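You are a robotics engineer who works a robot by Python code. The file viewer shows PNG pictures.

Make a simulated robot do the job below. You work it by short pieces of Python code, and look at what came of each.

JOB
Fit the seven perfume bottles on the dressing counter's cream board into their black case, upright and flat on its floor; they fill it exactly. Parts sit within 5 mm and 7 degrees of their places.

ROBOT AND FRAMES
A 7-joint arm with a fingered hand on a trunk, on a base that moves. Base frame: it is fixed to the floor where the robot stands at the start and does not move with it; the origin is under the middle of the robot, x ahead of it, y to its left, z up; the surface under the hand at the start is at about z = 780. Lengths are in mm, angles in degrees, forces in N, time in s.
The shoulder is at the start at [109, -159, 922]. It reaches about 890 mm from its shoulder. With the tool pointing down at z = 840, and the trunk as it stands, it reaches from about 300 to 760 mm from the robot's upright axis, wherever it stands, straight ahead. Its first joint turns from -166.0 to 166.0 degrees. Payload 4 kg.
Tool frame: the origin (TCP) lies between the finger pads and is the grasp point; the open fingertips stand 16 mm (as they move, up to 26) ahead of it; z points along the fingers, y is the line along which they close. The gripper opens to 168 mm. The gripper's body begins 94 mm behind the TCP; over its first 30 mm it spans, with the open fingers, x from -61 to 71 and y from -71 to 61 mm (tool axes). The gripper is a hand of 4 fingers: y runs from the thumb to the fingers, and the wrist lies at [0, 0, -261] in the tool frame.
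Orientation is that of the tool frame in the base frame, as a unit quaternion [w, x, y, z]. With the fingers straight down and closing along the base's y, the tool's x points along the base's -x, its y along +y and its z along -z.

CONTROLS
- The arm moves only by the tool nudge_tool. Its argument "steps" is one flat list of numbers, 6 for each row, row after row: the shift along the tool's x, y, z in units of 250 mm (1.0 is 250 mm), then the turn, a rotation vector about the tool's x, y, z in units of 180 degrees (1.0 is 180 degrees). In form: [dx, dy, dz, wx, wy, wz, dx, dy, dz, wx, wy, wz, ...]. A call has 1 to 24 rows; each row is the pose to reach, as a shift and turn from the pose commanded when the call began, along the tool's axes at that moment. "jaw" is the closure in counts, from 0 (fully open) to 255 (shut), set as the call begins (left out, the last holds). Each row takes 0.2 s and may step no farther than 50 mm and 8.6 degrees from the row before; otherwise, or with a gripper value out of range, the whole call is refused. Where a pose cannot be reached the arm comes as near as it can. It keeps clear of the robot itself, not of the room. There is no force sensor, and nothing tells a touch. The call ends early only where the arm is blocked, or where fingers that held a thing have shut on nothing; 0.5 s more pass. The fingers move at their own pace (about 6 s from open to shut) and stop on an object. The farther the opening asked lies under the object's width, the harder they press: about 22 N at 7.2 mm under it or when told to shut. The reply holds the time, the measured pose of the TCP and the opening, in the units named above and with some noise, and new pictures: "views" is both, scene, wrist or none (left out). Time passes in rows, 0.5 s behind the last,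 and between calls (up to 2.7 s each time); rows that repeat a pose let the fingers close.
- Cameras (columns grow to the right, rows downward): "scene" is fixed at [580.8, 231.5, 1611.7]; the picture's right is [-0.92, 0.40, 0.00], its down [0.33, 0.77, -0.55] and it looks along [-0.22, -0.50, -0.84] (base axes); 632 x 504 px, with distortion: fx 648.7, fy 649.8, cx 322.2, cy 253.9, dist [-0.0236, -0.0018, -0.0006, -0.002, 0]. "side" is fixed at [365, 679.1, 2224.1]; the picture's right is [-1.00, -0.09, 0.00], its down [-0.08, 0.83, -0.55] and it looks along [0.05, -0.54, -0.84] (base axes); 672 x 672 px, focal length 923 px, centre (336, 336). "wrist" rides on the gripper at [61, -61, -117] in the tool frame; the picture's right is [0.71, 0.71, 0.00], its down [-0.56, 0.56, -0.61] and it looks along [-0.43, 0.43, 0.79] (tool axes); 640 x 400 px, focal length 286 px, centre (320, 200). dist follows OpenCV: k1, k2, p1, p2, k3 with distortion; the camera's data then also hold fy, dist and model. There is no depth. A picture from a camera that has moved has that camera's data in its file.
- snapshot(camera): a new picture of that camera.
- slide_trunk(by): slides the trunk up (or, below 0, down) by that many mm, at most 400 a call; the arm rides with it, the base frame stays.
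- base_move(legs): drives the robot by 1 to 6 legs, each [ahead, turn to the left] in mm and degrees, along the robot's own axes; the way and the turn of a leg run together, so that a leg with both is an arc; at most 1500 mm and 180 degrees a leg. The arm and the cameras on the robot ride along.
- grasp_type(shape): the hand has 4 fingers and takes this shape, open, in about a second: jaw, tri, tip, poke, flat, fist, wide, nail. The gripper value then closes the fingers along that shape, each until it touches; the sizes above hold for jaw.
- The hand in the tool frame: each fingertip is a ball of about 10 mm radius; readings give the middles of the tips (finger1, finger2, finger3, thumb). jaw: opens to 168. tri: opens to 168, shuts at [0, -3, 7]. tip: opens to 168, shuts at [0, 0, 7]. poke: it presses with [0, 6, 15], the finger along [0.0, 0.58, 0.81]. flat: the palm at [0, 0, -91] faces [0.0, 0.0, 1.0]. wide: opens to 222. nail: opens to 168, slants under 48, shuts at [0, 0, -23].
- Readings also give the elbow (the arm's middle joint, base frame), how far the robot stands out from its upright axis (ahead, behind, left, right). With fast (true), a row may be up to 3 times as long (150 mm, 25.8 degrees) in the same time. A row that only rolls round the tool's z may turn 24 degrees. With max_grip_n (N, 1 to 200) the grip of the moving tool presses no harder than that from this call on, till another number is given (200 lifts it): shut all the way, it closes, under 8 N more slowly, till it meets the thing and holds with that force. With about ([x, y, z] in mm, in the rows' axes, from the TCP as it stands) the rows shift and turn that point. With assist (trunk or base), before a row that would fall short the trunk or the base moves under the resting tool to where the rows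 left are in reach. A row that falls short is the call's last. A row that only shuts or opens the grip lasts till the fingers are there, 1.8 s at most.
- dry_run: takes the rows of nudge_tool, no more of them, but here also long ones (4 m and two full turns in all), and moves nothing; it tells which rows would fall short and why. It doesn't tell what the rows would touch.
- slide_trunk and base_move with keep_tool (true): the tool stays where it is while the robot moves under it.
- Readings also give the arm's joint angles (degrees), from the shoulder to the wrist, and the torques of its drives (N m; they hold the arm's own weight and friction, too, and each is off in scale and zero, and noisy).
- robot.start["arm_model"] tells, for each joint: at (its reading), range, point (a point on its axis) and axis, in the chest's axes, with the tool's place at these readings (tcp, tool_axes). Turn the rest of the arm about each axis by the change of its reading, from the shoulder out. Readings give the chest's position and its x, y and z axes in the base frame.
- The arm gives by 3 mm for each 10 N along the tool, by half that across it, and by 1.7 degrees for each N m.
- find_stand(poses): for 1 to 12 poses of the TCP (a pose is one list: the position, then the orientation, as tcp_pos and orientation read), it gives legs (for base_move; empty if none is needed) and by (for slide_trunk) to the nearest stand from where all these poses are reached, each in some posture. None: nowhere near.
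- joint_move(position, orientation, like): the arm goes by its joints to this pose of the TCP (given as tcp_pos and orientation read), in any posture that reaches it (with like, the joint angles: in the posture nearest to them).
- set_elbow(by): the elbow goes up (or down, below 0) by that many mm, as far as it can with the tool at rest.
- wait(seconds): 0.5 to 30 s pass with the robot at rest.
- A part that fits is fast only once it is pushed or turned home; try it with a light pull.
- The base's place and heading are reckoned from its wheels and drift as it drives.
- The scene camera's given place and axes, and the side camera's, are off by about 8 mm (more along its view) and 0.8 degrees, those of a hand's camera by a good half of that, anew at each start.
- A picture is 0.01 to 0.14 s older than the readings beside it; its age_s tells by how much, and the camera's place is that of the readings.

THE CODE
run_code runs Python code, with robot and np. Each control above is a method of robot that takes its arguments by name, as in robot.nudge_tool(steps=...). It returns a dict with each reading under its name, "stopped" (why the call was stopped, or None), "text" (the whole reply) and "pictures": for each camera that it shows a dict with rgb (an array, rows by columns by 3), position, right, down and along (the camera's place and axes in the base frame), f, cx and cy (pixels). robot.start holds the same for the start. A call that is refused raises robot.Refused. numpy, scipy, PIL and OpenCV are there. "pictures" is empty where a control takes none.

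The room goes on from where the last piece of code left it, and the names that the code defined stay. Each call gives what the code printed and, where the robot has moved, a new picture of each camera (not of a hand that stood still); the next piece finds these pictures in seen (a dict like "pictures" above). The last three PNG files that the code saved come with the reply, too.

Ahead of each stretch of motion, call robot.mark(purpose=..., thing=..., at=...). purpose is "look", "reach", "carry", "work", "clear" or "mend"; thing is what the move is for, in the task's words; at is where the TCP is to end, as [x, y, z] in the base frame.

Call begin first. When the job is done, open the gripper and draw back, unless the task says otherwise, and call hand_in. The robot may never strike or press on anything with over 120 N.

Request:
begin()

```text
The code runs in /workdir/runs/start0.
time_s: 0.0
tcp_pos: [312.0, -365.9, 1041.5]
orientation: [0.0, -0.001, 1.0, 0.001]
gripper_width: 168.1
shape: jaw
fingertips: [[93.3, -0.5, 7.2], [0.1, 92.9, 6.8], [-93.2, -0.8, 6.8], [-0.2, -93.4, 6.7]]
joint angles: [72.5, -14.8, -3.7, 92.9, -59.5, 90.2, -88.2]
joint torques: [0.45, 0.04, -7.38, -5.0, -0.03, 0.02, -0.01]
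elbow: [122.8, -174.8, 1264.2]
trunk travel left (down, up): [-486.0, 104.0]
robot x, y, heading: [1.4, -0.1, -0.3]
stands out: [417.0, 255.0, 268.0, 472.0]
chest position: [3.5, -12.5, 1003.4]
chest axes: [[1.0, 0.0001, -0.0038], [-0.0001, 0.9999, 0.0128], [0.0038, -0.0128, 0.9999]]
at 0 s; pictures: scene, wrist, side
```

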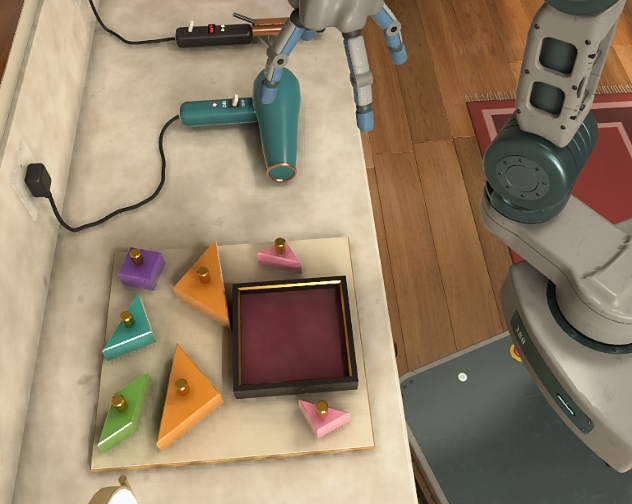

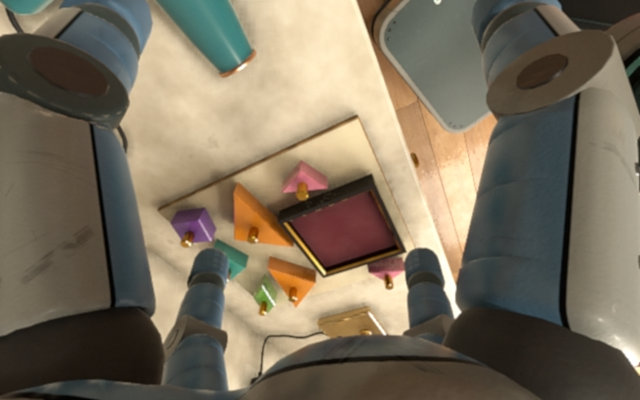

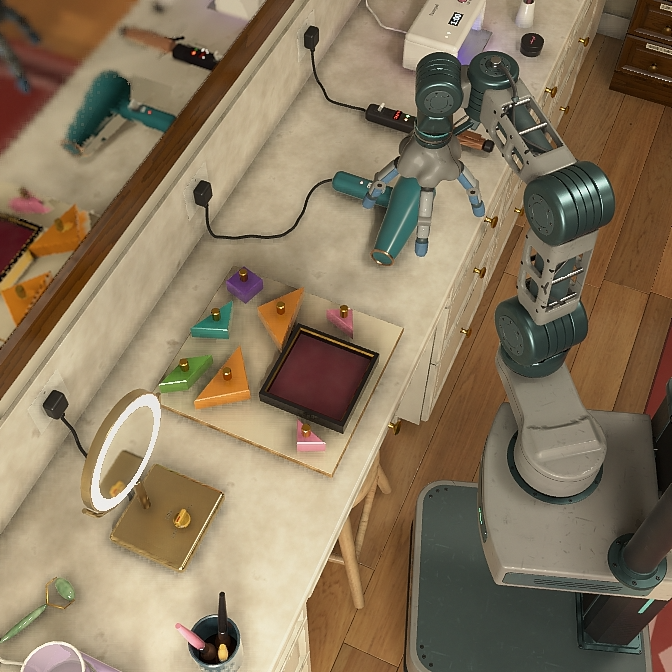

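```python
import numpy as np, cv2, json
from PIL import Image
s=robot.start
print(s.keys())
for k,v in s.items():
    if k not in('pictures',): print(k,v)
for k,p in s['pictures'].items():
    print(k,{a:(b if a!='rgb' else b.shape) for a,b in p.items()})
P0=s['pictures']
def crop(img,x0,y0,x1,y1,sc,name):
    c=cv2.resize(img[y0:y1,x0:x1],None,fx=sc,fy=sc,interpolation=cv2.INTER_CUBIC)
    Image.fromarray(c).save(name); return c
crop(P0['scene']['rgb'],80,220,390,480,4,'a.png')
crop(P0['side']['rgb'],145,255,415,485,5,'b.png')
crop(P0['wrist']['rgb'],150,105,430,335,4,'c.png');
```

```text
dict_keys(['stopped', 'text', 'time_s', 'tcp_pos', 'orientation', 'gripper_width', 'shape', 'fingertips', 'joint angles', 'joint torques', 'elbow', 'trunk travel left (down, up)', 'robot x, y, heading', 'stands out', 'chest position', 'chest axes', 'pictures', 'arm_model'])
stopped None
text time_s: 0.0
tcp_pos: [312.0, -365.9, 1041.5]
orientation: [0.0, -0.001, 1.0, 0.001]
gripper_width: 168.1
shape: jaw
fingertips: [[93.3, -0.5, 7.2], [0.1, 92.9, 6.8], [-93.2, -0.8, 6.8], [-0.2, -93.4, 6.7]]
joint angles: [72.5, -14.8, -3.7, 92.9, -59.5, 90.2, -88.2]
joint torques: [0.45, 0.04, -7.38, -5.0, -0.03, 0.02, -0.01]
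elbow: [122.8, -174.8, 1264.2]
trunk travel left (down, up): [-486.0, 104.0]
robot x, y, heading: [1.4, -0.1, -0.3]
stands out: [417.0, 255.0, 268.0, 472.0]
chest position: [3.5, -12.5, 1003.4]
chest axes: [[1.0, 0.0001, -0.0038], [-0.0001, 0.9999, 0.0128], [0.0038, -0.0128, 0.9999]]
time_s 0.0
tcp_pos [312.0, -365.9, 1041.5]
orientation [0.0, -0.001, 1.0, 0.001]
gripper_width 168.1
shape jaw
fingertips [[93.3, -0.5, 7.2], [0.1, 92.9, 6.8], [-93.2, -0.8, 6.8], [-0.2, -93.4, 6.7]]
joint angles [72.5, -14.8, -3.7, 92.9, -59.5, 90.2, -88.2]
joint torques [0.45, 0.04, -7.38, -5.0, -0.03, 0.02, -0.01]
elbow [122.8, -174.8, 1264.2]
trunk travel left (down, up) [-486.0, 104.0]
robot x, y, heading [1.4, -0.1, -0.3]
stands out [417.0, 255.0, 268.0, 472.0]
chest position [3.5, -12.5, 1003.4]
chest axes [[1.0, 0.0001, -0.0038], [-0.0001, 0.9999, 0.0128], [0.0038, -0.0128, 0.9999]]
arm_model {'at': [72.54, -14.82, -3.65, 92.9, -59.53, 90.21, -88.2], 'range': [[-164.0, 164.0], [-135.0, 135.0], [-84.0, 118.0], [2.0, 147.0], [-84.0, 84.0], [-115.0, 115.0], [-172.0, 172.0]], 'point': [[56.8, 10.7, -162.0], [106.3, -146.6, -79.8], [106.0, -145.6, 0.0], [115.2, -158.4, 264.2], [227.7, -336.3, 305.7], [302.6, -334.0, 306.4], [303.1, -335.7, 236.4]], 'axis': [[0.0038, -0.0128, -0.9999], [0.0038, -0.0128, -0.9999], [0.8455, 0.5339, -0.0036], [0.8455, 0.5339, -0.0036], [0.0109, -0.0239, -0.9997], [-0.0314, 0.9992, -0.0242], [0.0072, -0.024, -0.9997]], 'slides': [False, False, False, False, False, False, False], 'tcp': [304.4, -340.2, 45.7], 'tool_axes': [[-1.0, -0.0001, -0.0072], [0.0, 0.9997, -0.024], [0.0072, -0.024, -0.9997]]}
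scene {'position': array([ 580.8,  231.5, 1611.7]), 'right': array([-0.9176,  0.3975,  0.    ]), 'down': array([ 0.3325,  0.7674, -0.5483]), 'along': array([-0.218 , -0.5031, -0.8363]), 'f': 648.7, 'cx': 322.2, 'cy': 253.9, 'fy': 649.8, 'dist': array([-0.0236, -0.0018, -0.0006, -0.002 ,  0.    ]), 'model': 'radial', 'age_s': 0.084, 'rgb': (504, 632, 3)}
wrist {'position': array([ 250.5, -426.8, 1158.7]), 'right': array([-0.7068,  0.7074,  0.0016]), 'down': array([0.5581, 0.5562, 0.6157]), 'along': array([ 0.4345,  0.436 , -0.7881]), 'f': 286.2, 'cx': 320.0, 'cy': 200.0, 'age_s': 0.045, 'rgb': (400, 640, 3)}
side {'position': array([ 365. ,  679.1, 2224.1]), 'right': array([-0.9959, -0.0909,  0.    ]), 'down': array([-0.0762,  0.8344, -0.5459]), 'along': array([ 0.0496, -0.5437, -0.8378]), 'f': 923.2, 'cx': 336.0, 'cy': 336.0, 'age_s': 0.105, 'rgb': (672, 672, 3)}
at 0 s; pictures: a.png, b.png, c.png
```

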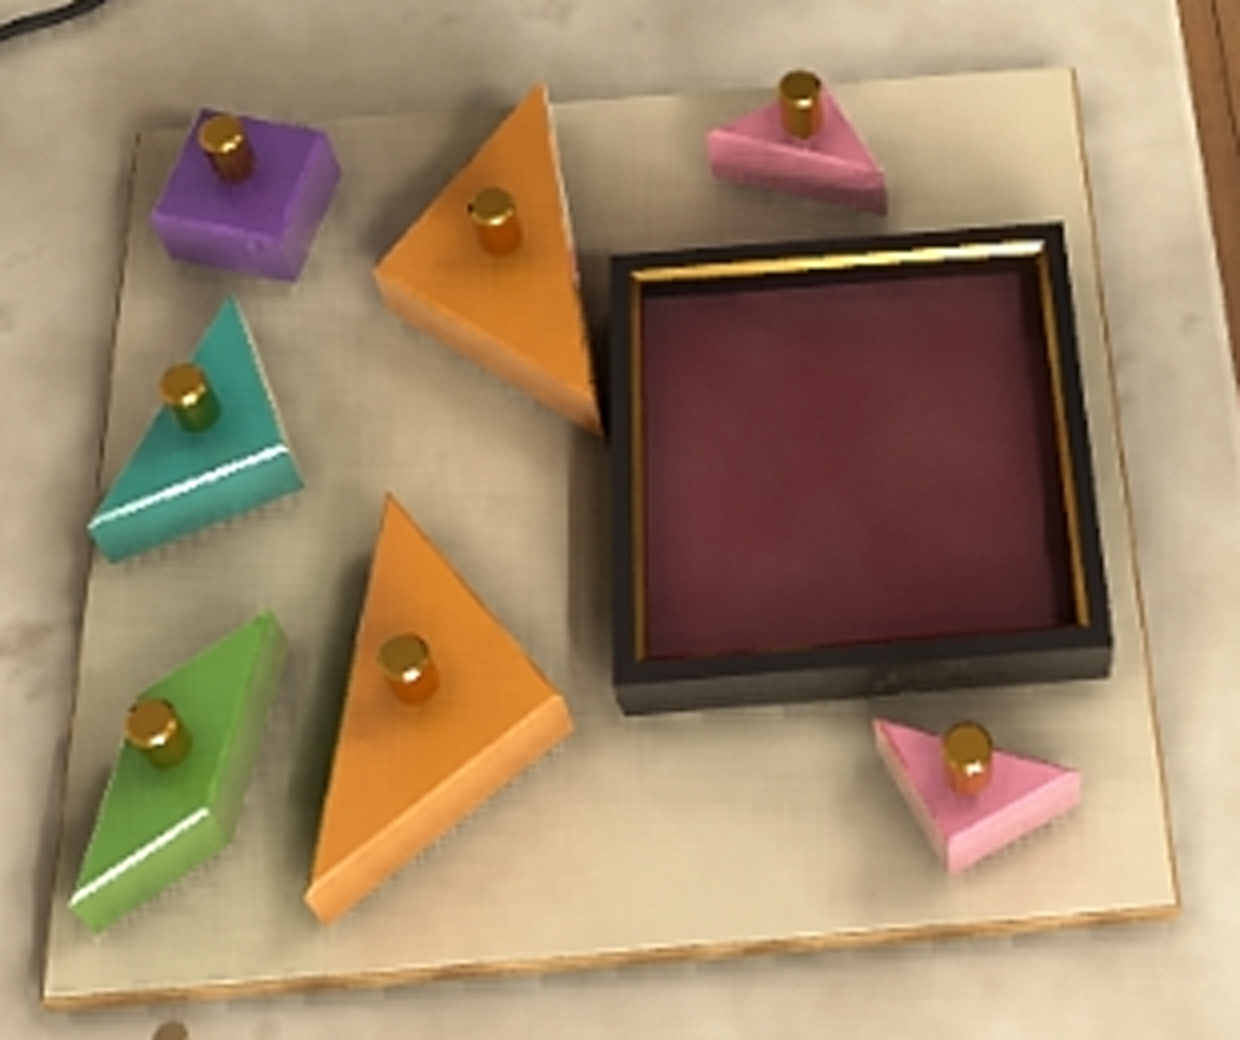

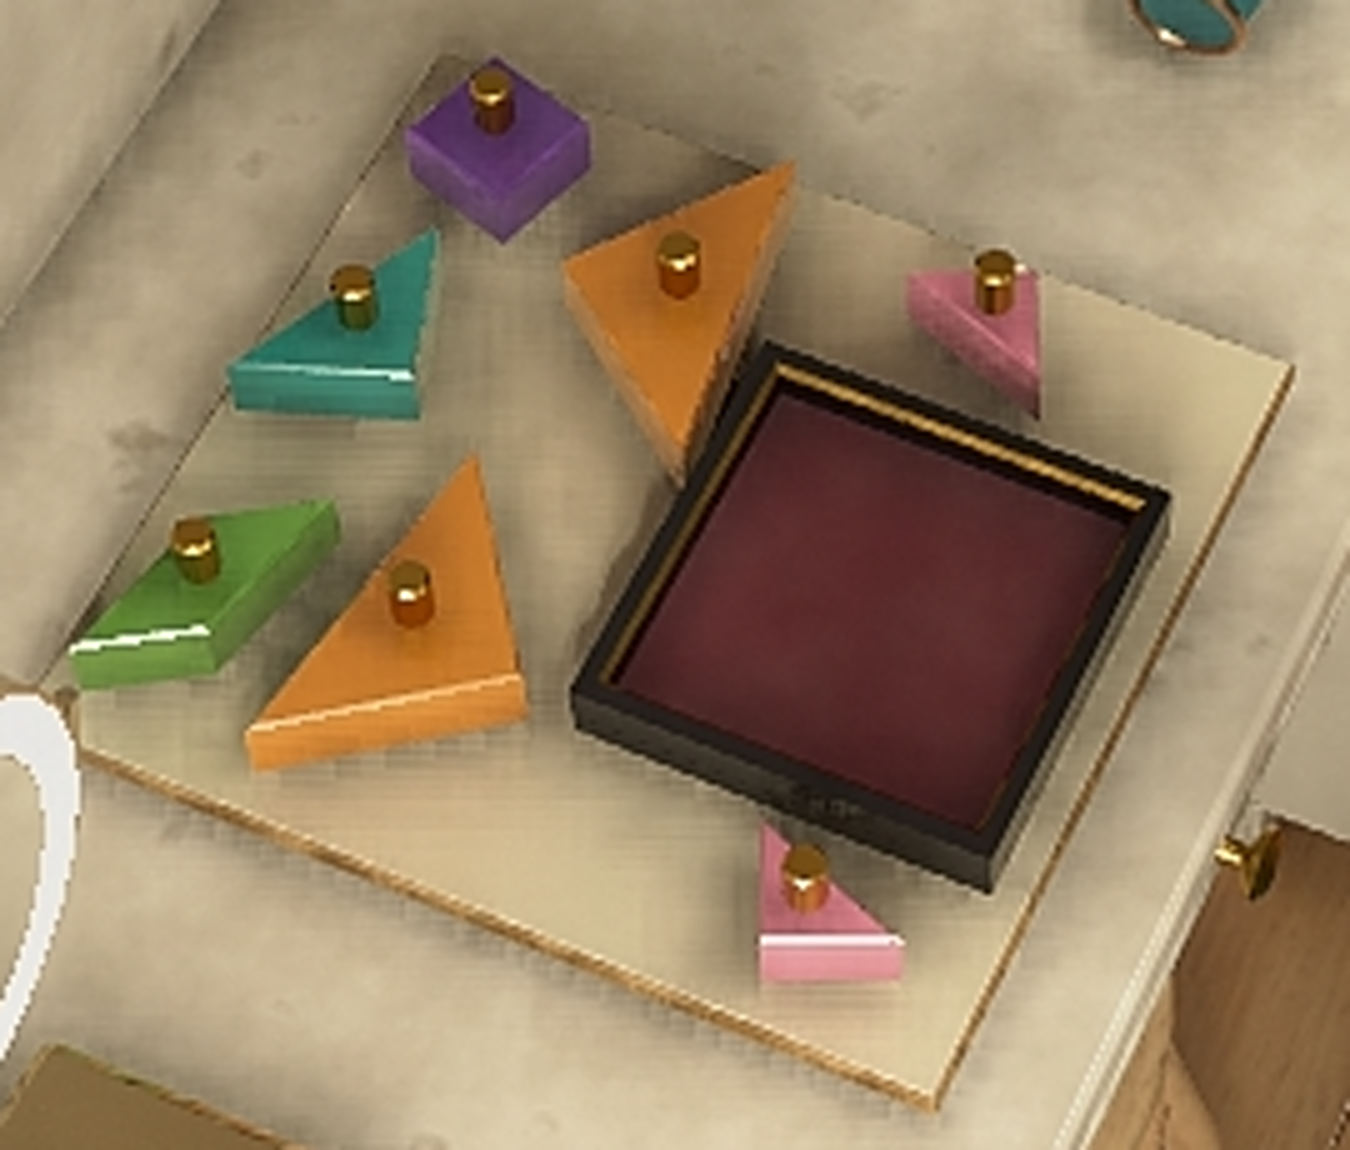

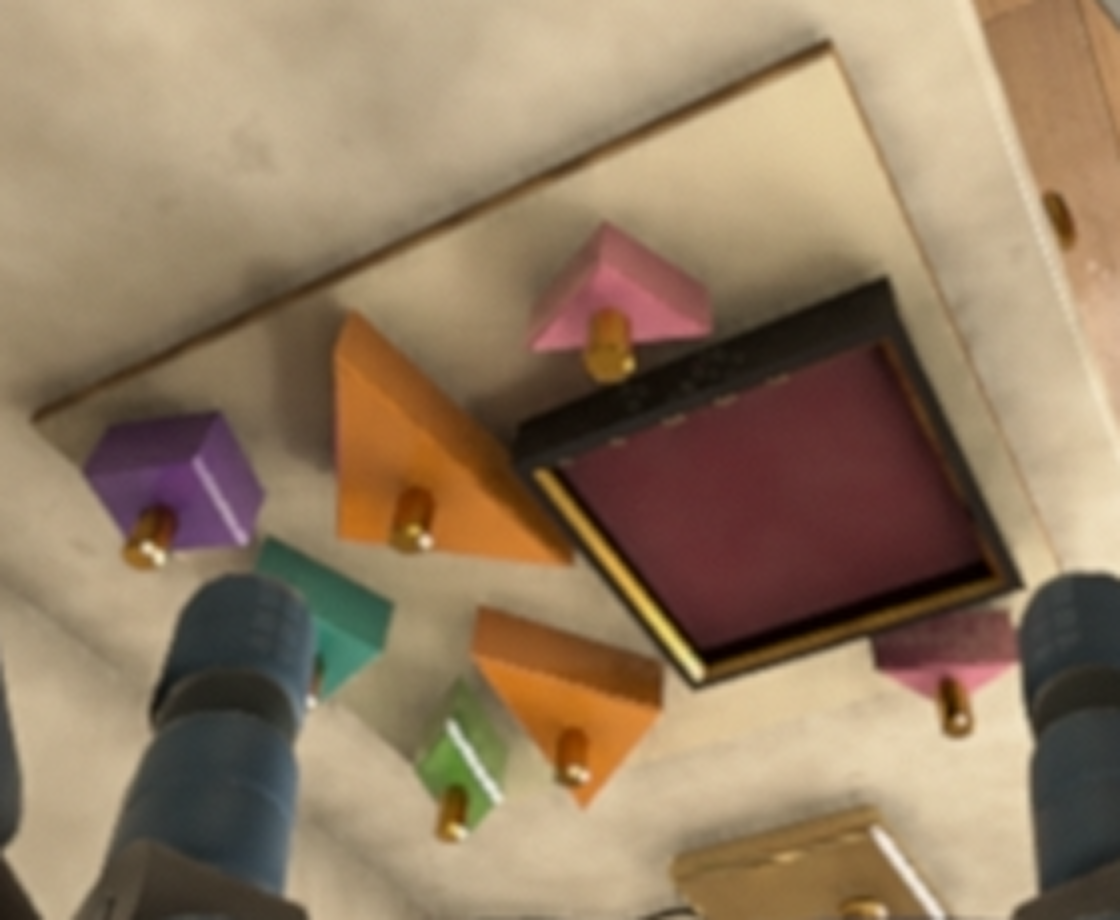

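```python
def snap(cam,n=6):
    ims=[];ps=[]
    for i in range(n):
        p=robot.snapshot(camera=cam)['pictures'][cam]; ims.append(p['rgb'].astype(np.float32)); ps.append(p)
    q=dict(ps[-1]); q['rgbf']=np.mean(ims,0); q['rgb']=np.clip(q['rgbf']+.5,0,255).astype(np.uint8)
    for k in('position','right','down','along'): q[k]=np.mean([p[k] for p in ps],0)
    q['spread']=np.std([p['position'] for p in ps],0)
    return q
A0={c:snap(c,8) for c in('scene','side','wrist')}
print([ (c,A0[c]['position'],A0[c]['spread']) for c in A0])
r=robot.snapshot(camera='wrist'); print(r['text'], r.keys())
crop(A0['scene']['rgb'],80,220,390,480,4,'a.png')
crop(A0['side']['rgb'],145,255,415,485,5,'b.png')
crop(A0['wrist']['rgb'],150,105,430,335,4,'c.png');
```

```text
[('scene', array([ 580.8,  231.5, 1611.7]), array([1.13686838e-13, 0.00000000e+00, 2.27373675e-13])), ('side', array([ 365. ,  679.1, 2224.1]), array([0., 0., 0.])), ('wrist', array([ 250.5, -426.8, 1158.7]), array([0.00000000e+00, 5.68434189e-14, 0.00000000e+00]))]
taken dict_keys(['stopped', 'text', 'taken', 'pictures'])
at 0 s; pictures: a.png, b.png, c.png
```

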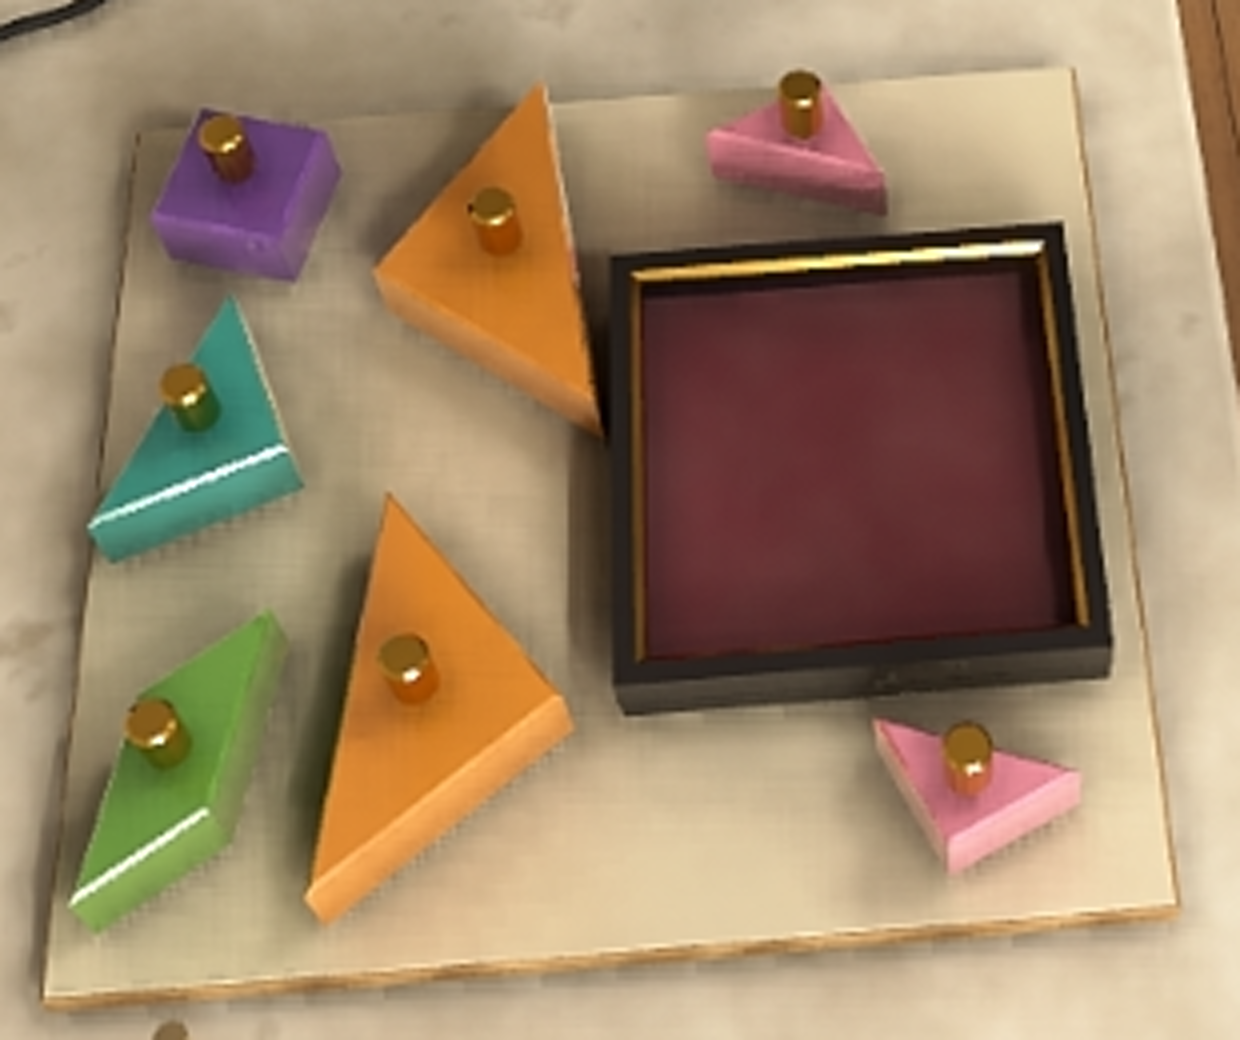

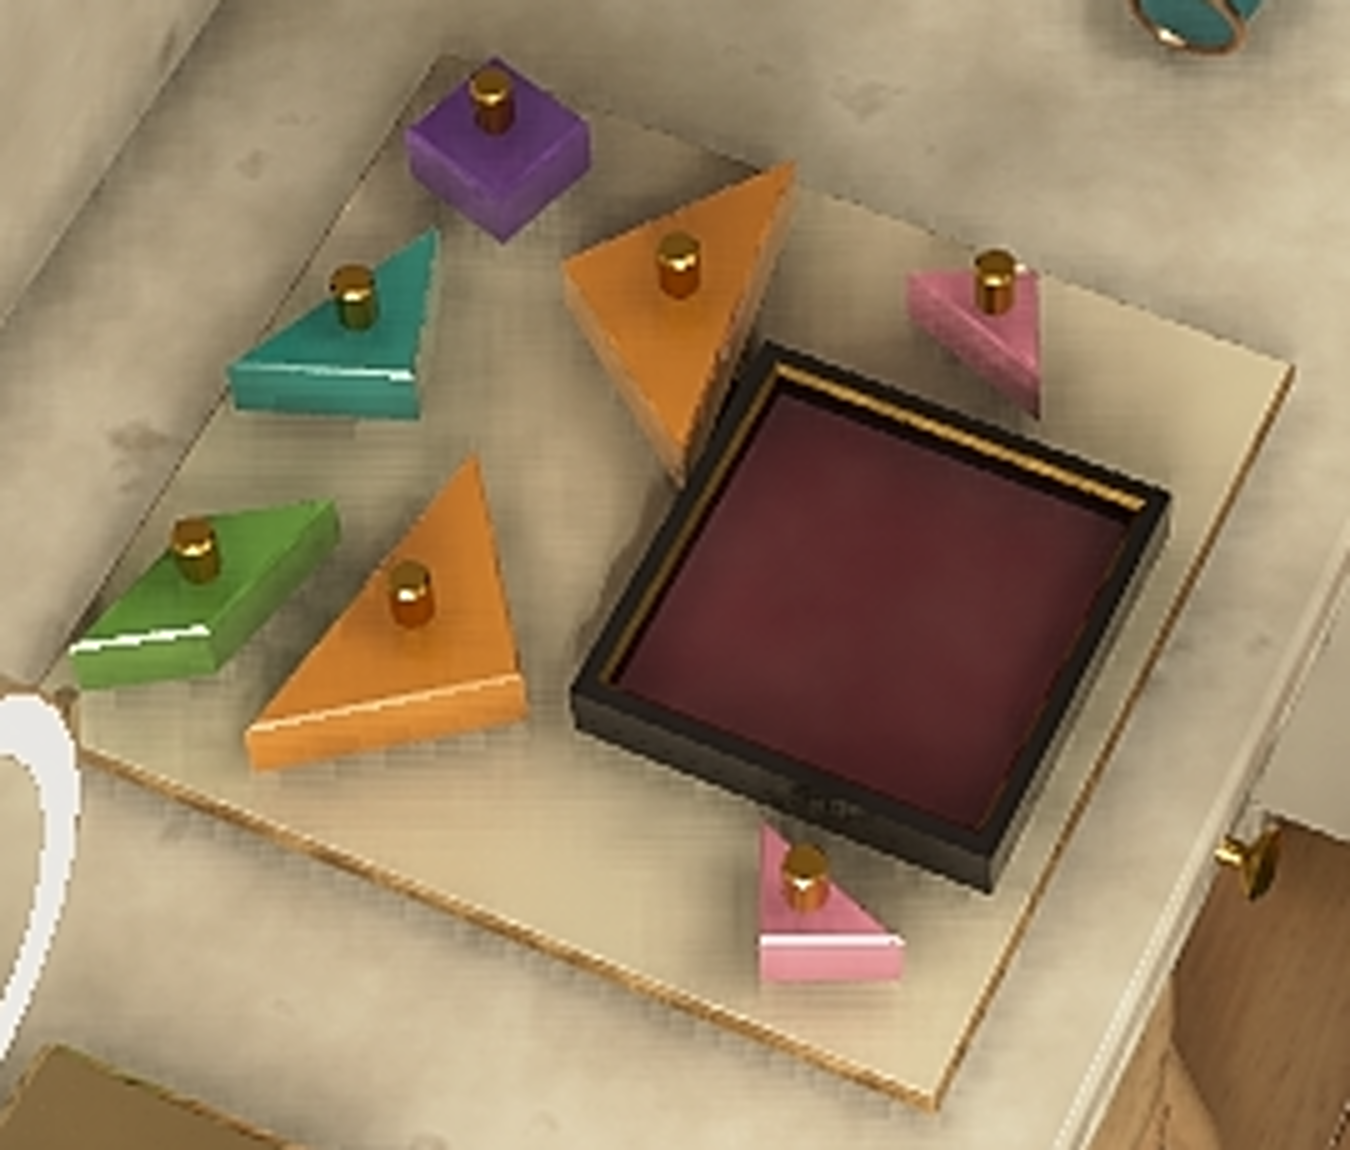

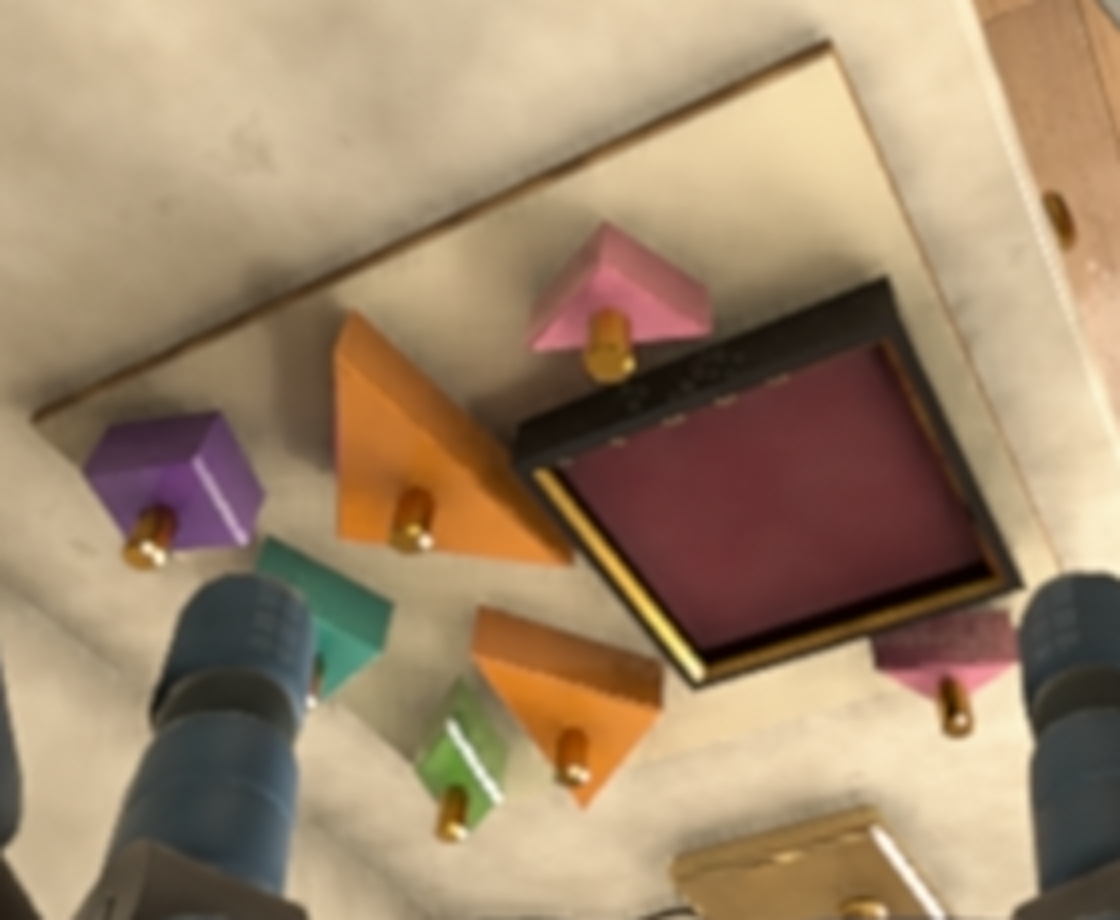

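```python
from scipy.spatial.transform import Rotation as Rot
from scipy.optimize import least_squares
np.set_printoptions(precision=2,suppress=True,linewidth=160)
def mkcam(p):
    R=np.array([p['right'],p['down'],p['along']]).T
    U,_,Vt=np.linalg.svd(R); R=U@Vt
    return dict(R=R,t=np.array(p['position'],float),f=p['f'],fy=p.get('fy',p['f']),cx=p['cx'],cy=p['cy'],dist=np.array(p.get('dist',np.zeros(5))))
def adj(c,d):
    c=dict(c); c['t']=c['t']+c['R']@d[:3]; c['R']=c['R']@Rot.from_rotvec(np.radians(d[3:6])).as_matrix(); return c
def proj(c,X):
    X=np.atleast_2d(X); Y=(X-c['t'])@c['R']; x=Y[:,0]/Y[:,2]; y=Y[:,1]/Y[:,2]
    k1,k2,p1,p2,k3=c['dist']; r2=x*x+y*y; g=1+k1*r2+k2*r2*r2+k3*r2**3
    xd=x*g+2*p1*x*y+p2*(r2+2*x*x); yd=y*g+p1*(r2+2*y*y)+2*p2*x*y
    return np.c_[c['f']*xd+c['cx'],c['fy']*yd+c['cy']]
def ray(c,uv):
    K=np.array([[c['f'],0,c['cx']],[0,c['fy'],c['cy']],[0,0,1.]])
    n=cv2.undistortPoints(np.array(uv,float).reshape(-1,1,2),K,c['dist']).reshape(-1,2)
    d=np.c_[n,np.ones(len(n))]@c['R'].T; return d/np.linalg.norm(d,axis=1)[:,None]
def onz(c,uv,z):
    d=ray(c,uv); return c['t']+d*((z-c['t'][2])/d[:,2])[:,None]
def tri(cs,uvs):
    A=np.zeros((3,3));b=np.zeros(3)
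    for c,uv in zip(cs,uvs):
        d=ray(c,[uv])[0]; M=np.eye(3)-np.outer(d,d); A+=M;b+=M@c['t']
    return np.linalg.solve(A,b)
C0={k:mkcam(A0[k]) for k in A0}
sc=dict(board=[(138,133),(1073,68),(1178,905),(44,998)],case=[(611,256),(1063,222),(1112,643),(615,682)],
 sq=[(203,109),(326,129),(281,233),(152,213)],LA=[(375,271),(541,85),(590,400)],M=[(287,449),(89,527),(231,295)],
 par=[(270,610),(208,812),(70,905),(140,695)],LB=[(559,696),(306,895),(389,492)],SA=[(823,80),(884,173),(708,133)],SB=[(948,840),(874,718),(1080,772)],
 caps=[(222,132),(491,206),(183,382),(151,719),(404,654),(800,87),(968,742)])
sd=dict(board=[(442,53),(1292,366),(932,1100),None],case=[(768,339),(1171,493),(990,857),(571,688)],
 sq=[(497,57),(589,123),(500,198),(406,132)],LA=[(563,264),(796,160),(677,452)],M=[(415,376),(229,370),(436,229)],
 par=[(334,500),(208,630),(71,650),None],LB=[(521,677),(247,733),(475,453)],SA=[(1040,270),(1038,380),(907,274)],SB=[(761,941),(762,823),(904,941)],
 caps=[(490,85),(678,249),(352,282),(194,535),(409,579),(995,267),(805,863)])
wr=dict(board=[(35,420),(832,50),None,None],case=[(513,460),(895,310),(1024,587),(695,690)],
 sq=[(85,472),(195,458),(246,545),None],LA=[(338,540),(335,355),(573,565)],M=[(386,648),None,None],
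 par=[(450,720),(500,802),None,(416,765)],LB=[(662,708),(584,808),(472,652)],SA=[(602,264),(712,333),(529,351)],SB=[None,(875,668),None],
 caps=[(145,552),(411,537),None,(451,828),(571,773),(610,363),(957,724)])
def cv_(d,x0,y0,s): return {k:[None if q is None else np.array([x0+q[0]/s,y0+q[1]/s]) for q in v] for k,v in d.items()}
OB=dict(scene=cv_(sc,80,220,4),side=cv_(sd,145,255,5),wrist=cv_(wr,150,105,4))
for k in sc:
    X=[]
    for i in range(len(sc[k])):
        cs=[c for c in OB if OB[c][k][i] is not None]
        if len(cs)>1: X.append(tri([C0[c] for c in cs],[OB[c][k][i] for c in cs]))
        else: X.append(onz(C0['scene'],[OB['scene'][k][i]],X[-1][2])[0])
    X=np.array(X); print(k,'\n',X,np.linalg.norm((X-np.roll(X,-1,0))[:,:2],axis=1))
crop(A0['scene']['rgb'],240,0,440,150,6,'a.png')
crop(A0['side']['rgb'],345,110,505,270,6,'b.png');
crop(A0['wrist']['rgb'],0,0,640,400,2,'c.png');
```

```text
board 
 [[ 660.87 -397.05  786.54]
 [ 320.73 -281.8   784.57]
 [ 429.36   41.28  822.8 ]
 [ 751.91  -69.87  822.8 ]] [359.13 340.86 341.16 339.61]
case 
 [[ 515.16 -254.52  816.08]
 [ 362.22 -202.55  815.55]
 [ 414.18  -48.51  819.03]
 [ 566.13 -100.26  819.6 ]] [161.53 162.56 160.52 162.46]
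sq 
 [[ 633.32 -372.42  820.62]
 [ 594.47 -345.08  821.19]
 [ 621.53 -305.75  823.58]
 [ 648.11 -274.25  902.2 ]] [47.51 47.74 41.21 99.28]
LA 
 [[ 594.87 -279.28  821.04]
 [ 515.45 -334.82  819.09]
 [ 541.05 -199.82  820.59]] [ 96.92 137.41  95.98]
M 
 [[ 641.15 -223.77  820.6 ]
 [ 691.76 -169.18  905.15]
 [ 632.81 -239.02  894.74]] [74.45 91.39 17.37]
par 
 [[ 662.21 -169.15  820.82]
 [ 696.84 -109.6   823.93]
 [ 729.64  -70.56  877.99]
 [ 705.52 -157.    818.94]] [68.89 50.99 89.74 44.98]
LB 
 [[ 584.55 -102.71  820.95]
 [ 675.85  -71.95  821.  ]
 [ 614.56 -193.9   820.83]] [ 96.34 136.48  96.  ]
SA 
 [[ 418.84 -292.73  819.59]
 [ 414.03 -244.62  819.53]
 [ 466.46 -286.64  819.81]] [48.36 67.2  48.02]
SB 
 [[489.45   3.98 853.9 ]
 [494.03 -54.08 821.17]
 [443.41  -1.22 850.32]] [58.24 73.19 46.33]
caps 
 [[ 628.29 -339.91  846.13]
 [ 549.52 -271.66  846.22]
 [ 651.26 -192.89  927.71]
 [ 702.27 -134.31  847.02]
 [ 624.56 -123.52  847.3 ]
 [ 433.42 -274.5   846.51]
 [ 474.39  -25.99  848.18]] [104.23 128.67  77.68  78.46 243.57 251.86 349.62]
at 0 s; pictures: a.png, b.png, c.png
```

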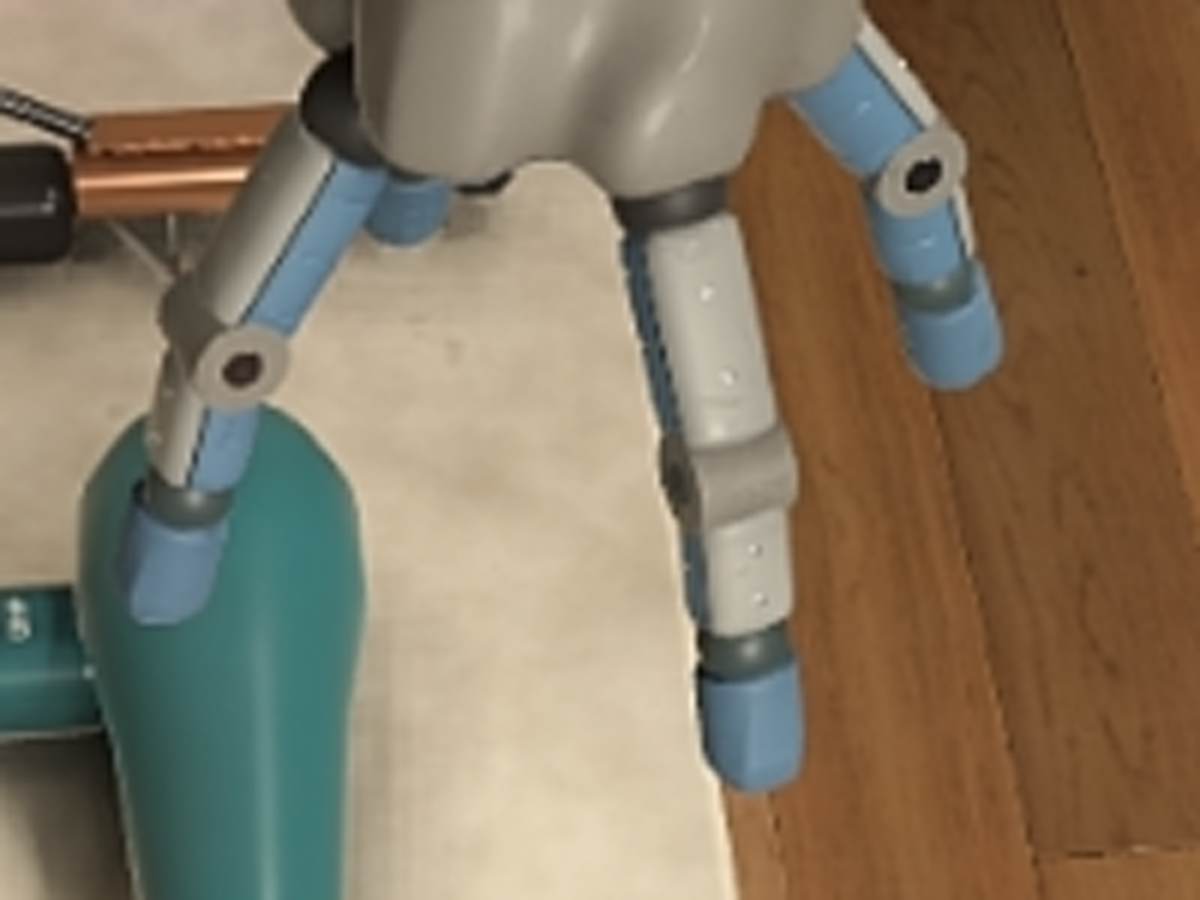

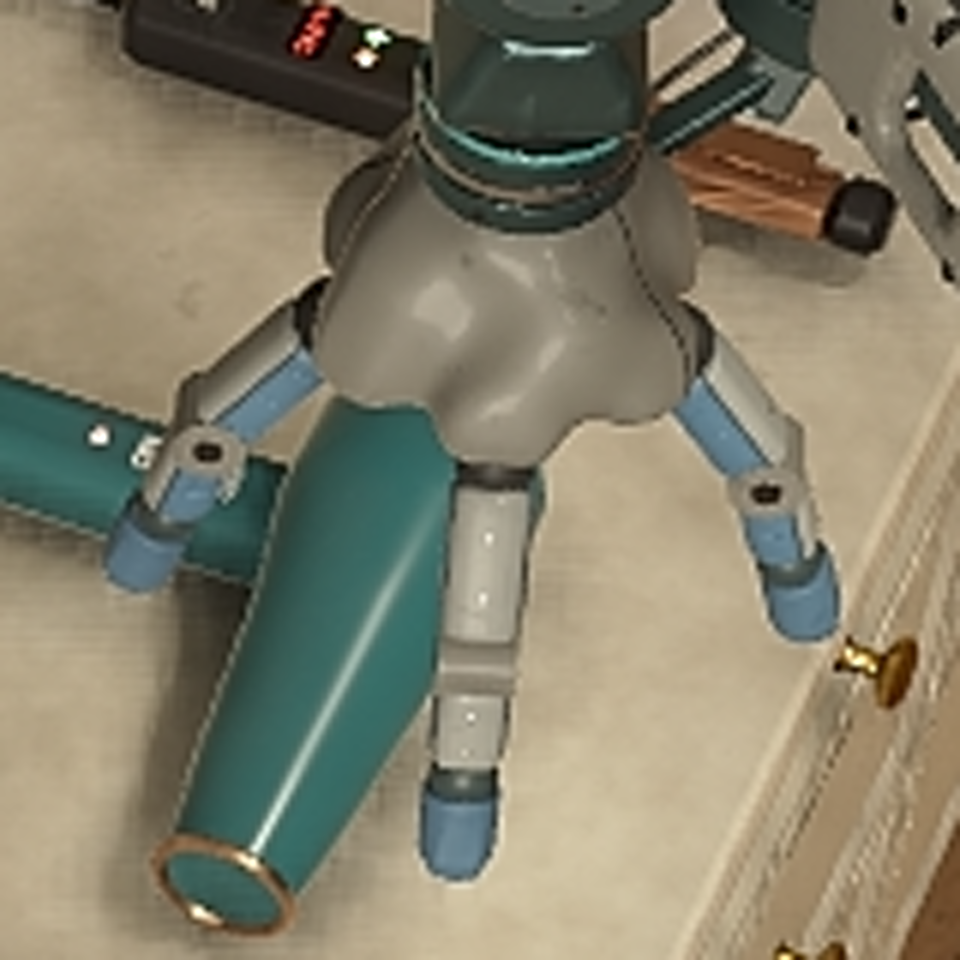

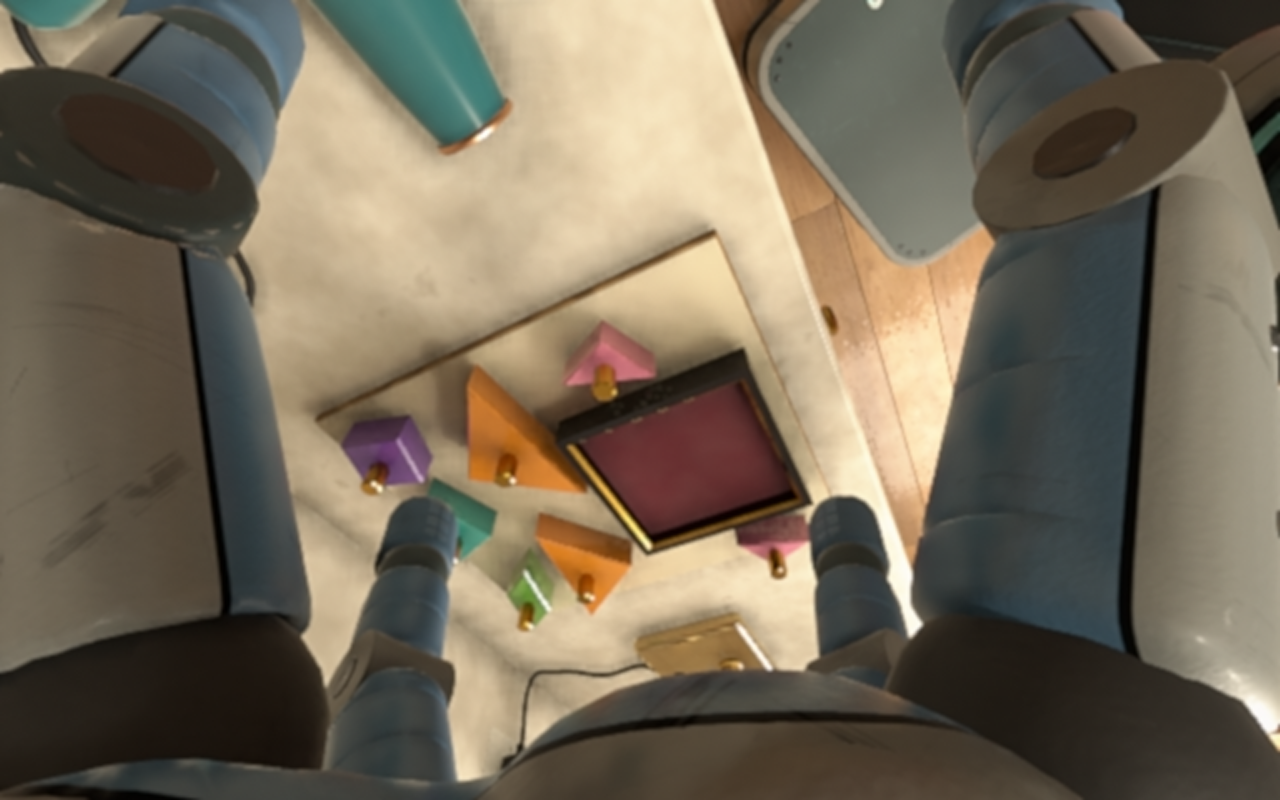

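```python
s2=np.sqrt(2)
NAMES=['sq','LA','M','par','LB','SA','SB']
def R2(a): a=np.radians(a); return np.array([[np.cos(a),-np.sin(a)],[np.sin(a),np.cos(a)]])
def unit_shape(k):  # in quarters of the square's side, centred on centroid; vertex order as clicked (clockwise seen from above)
    if k=='sq': P=[(0,1),(1,0),(0,-1),(-1,0)]
    elif k=='par': P=[(1.5,-.5),(-.5,-.5),(-1.5,.5),(.5,.5)]
    else:
        h={'L':2,'M':s2,'S':1}[k[0]]; P=[(0,h),(h,0),(-h,0)]
    P=np.array(P,float); return P-P.mean(0)
def area(P): return .5*np.sum(P[:,0]*np.roll(P[:,1],-1)-P[:,1]*np.roll(P[:,0],-1))
def inset(P,g):
    e=np.roll(P,-1,0)-P; e/=np.linalg.norm(e,axis=1)[:,None]; n=np.c_[-e[:,1],e[:,0]]*np.sign(area(P)); m=np.roll(n,1,0)
    return P+g*(n+m)/(1+np.sum(n*m,1))[:,None]
def place(P,pose,z): Q=P@R2(pose[2]).T+pose[:2]; return np.c_[Q,np.full(len(Q),z)]
SQ=np.array([(1,-1),(-1,-1),(-1,1),(1,1)],float)
M={}
for k in NAMES:
    X=onz(C0['scene'],OB['scene'][k],821)[:,:2]; P=unit_shape(k)*34; c=X.mean(0); Y=X-c
    a=np.degrees(np.arctan2(np.sum(P[:,0]*Y[:,1]-P[:,1]*Y[:,0]),np.sum(P*Y)))
    M[k]=np.r_[c,a]; print(k,M[k],area(X),area(P),np.abs(P@R2(a).T-Y).max())
M.update(board=np.array([540,-180,-18.7]),bsize=np.array([180,160.]),zb=np.array([790.]),case=np.array([464,-151,-18.7]),co=np.array([81.]),zc=np.array([817.]),
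  q=np.array([34.]),g=np.array([0.]),zt=np.array([821.]),zk=np.array([846.]),scene=np.zeros(6),side=np.zeros(6),wrist=np.zeros(6))
def pack(M,keys): return np.concatenate([M[k] for k in keys])
def unpack(M,keys,x):
    M=dict(M);i=0
    for k in keys: n=len(M[k]); M[k]=x[i:i+n].copy(); i+=n
    return M
def pts(M):
    d={k:place(inset(unit_shape(k)*M['q'][0],M['g'][0]),M[k],M['zt'][0]) for k in NAMES}
    d['board']=place(SQ*M['bsize'],M['board'],M['zb'][0]); d['case']=place(SQ*M['co'][0],M['case'],M['zc'][0])
    d['caps']=np.array([np.r_[M[k][:2],M['zk']] for k in NAMES]); return d
PRI=dict(scene=np.array([5,5,9,.5,.5,.5]),side=np.array([5,5,9,.5,.5,.5]),wrist=np.array([3,3,5,.3,.3,.3]))
keys=list(M)
def res(x):
    m=unpack(M,keys,x); d=pts(m); r=[]
    for c in OB:
        cam=adj(C0[c],m[c])
        for k in d:
            uv=proj(cam,d[k])
            for i,o in enumerate(OB[c][k]):
                if o is not None: r+=list((uv[i]-o)/.5)
        r+=list(m[c]/PRI[c])
    return np.array(r)
so=least_squares(res,pack(M,keys),loss='soft_l1'); M=unpack(M,keys,so.x)
sg=unpack(M,keys,np.sqrt(np.diag(np.linalg.inv(so.jac.T@so.jac))))
for k in M: print(k,M[k],sg[k])
print(np.std(so.fun),np.abs(so.fun).max())
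def qR(q): return Rot.from_quat([q[1],q[2],q[3],q[0]]).as_matrix()
tips=np.array(s['fingertips'])@qR(s['orientation']).T+s['tcp_pos']
print((proj(adj(C0['scene'],M['scene']),tips)-[240,0])*6,(proj(adj(C0['side'],M['side']),tips)-[345,110])*6,proj(adj(C0['wrist'],M['wrist']),tips)*2)
```

```text
sq [ 622.08 -334.96 -170.21] -2177.1244465103955 -2312.0 1.9557139497651619
LA [ 545.45 -266.33 -101.12] -4470.951706757907 -4624.0 1.3857314777553
M [ 659.76 -241.02   46.27] -2251.6550802045676 -2312.0 1.1750166407041363
par [ 697.75 -130.26 -121.26] -2250.208729364378 -2312.0 0.6109614190292447
LB [ 620.15 -120.11   62.93] -4595.615544460663 -4624.0 0.48328204967061694
SA [ 428.36 -270.87  141.43] -1109.0367831346666 -1156.0 0.7326110711165015
SB [470.63 -23.89 -38.9 ] -1075.0596075073372 -1156.0 1.2652621092397354
sq [ 627.09 -342.35 -170.4 ] [3.83 3.49 0.68]
LA [ 549.41 -274.52 -100.73] [3.53 3.26 0.44]
M [ 663.94 -248.55   46.88] [3.88 3.43 0.55]
par [ 701.49 -137.39 -121.01] [4.   3.47 0.5 ]
LB [ 624.09 -127.     63.31] [3.69 3.34 0.36]
SA [ 433.1  -278.02  141.57] [3.27 3.13 0.64]
SB [474.47 -30.5  -38.74] [3.27 3.29 0.74]
board [ 542.68 -187.52  -18.64] [3.56 3.24 0.25]
bsize [178.24 162.92] [1.18 0.97]
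zb [793.46] [5.17]
case [ 464.34 -155.75  -18.64] [3.28 3.17 0.28]
co [80.25] [0.5]
zc [823.37] [4.91]
q [34.61] [0.41]
g [0.54] [0.23]
zt [826.6] [4.91]
zk [852.69] [4.78]
scene [ 0.28  1.25 -0.38  0.51 -0.45  0.12] [3.52 3.94 4.57 0.23 0.2  0.23]
side [ 1.9  -3.27 -1.65  0.06  0.1  -0.28] [4.52 5.   7.96 0.18 0.18 0.24]
wrist [-0.09  0.2   2.37 -0.33 -0.12  0.19] [2.76 2.95 4.29 0.19 0.2  0.21]
0.8071116268671849 2.9202648733308934
[[943.76 369.26]
 [747.06 766.95]
 [158.86 603.3 ]
 [395.75 231.07]] [[788.02 625.86]
 [443.03 859.88]
 [127.88 575.97]
 [469.52 359.02]] [[985.66  70.9 ]
 [839.78 527.2 ]
 [439.57 528.48]
 [285.65  79.02]]
at 0 s; pictures: none, as the robot has not moved
```

```python
def gam(im,g=.6): return (255*(im/255.)**g).astype(np.uint8)
crop(gam(A0['scene']['rgb']),222,268,368,404,9,'a.png')
crop(gam(A0['wrist']['rgb']),268,155,412,295,9,'b.png')
crop(A0['scene']['rgb'],90,335,230,460,9,'c.png');
```

```text
at 0 s; pictures: a.png, b.png, c.png
```

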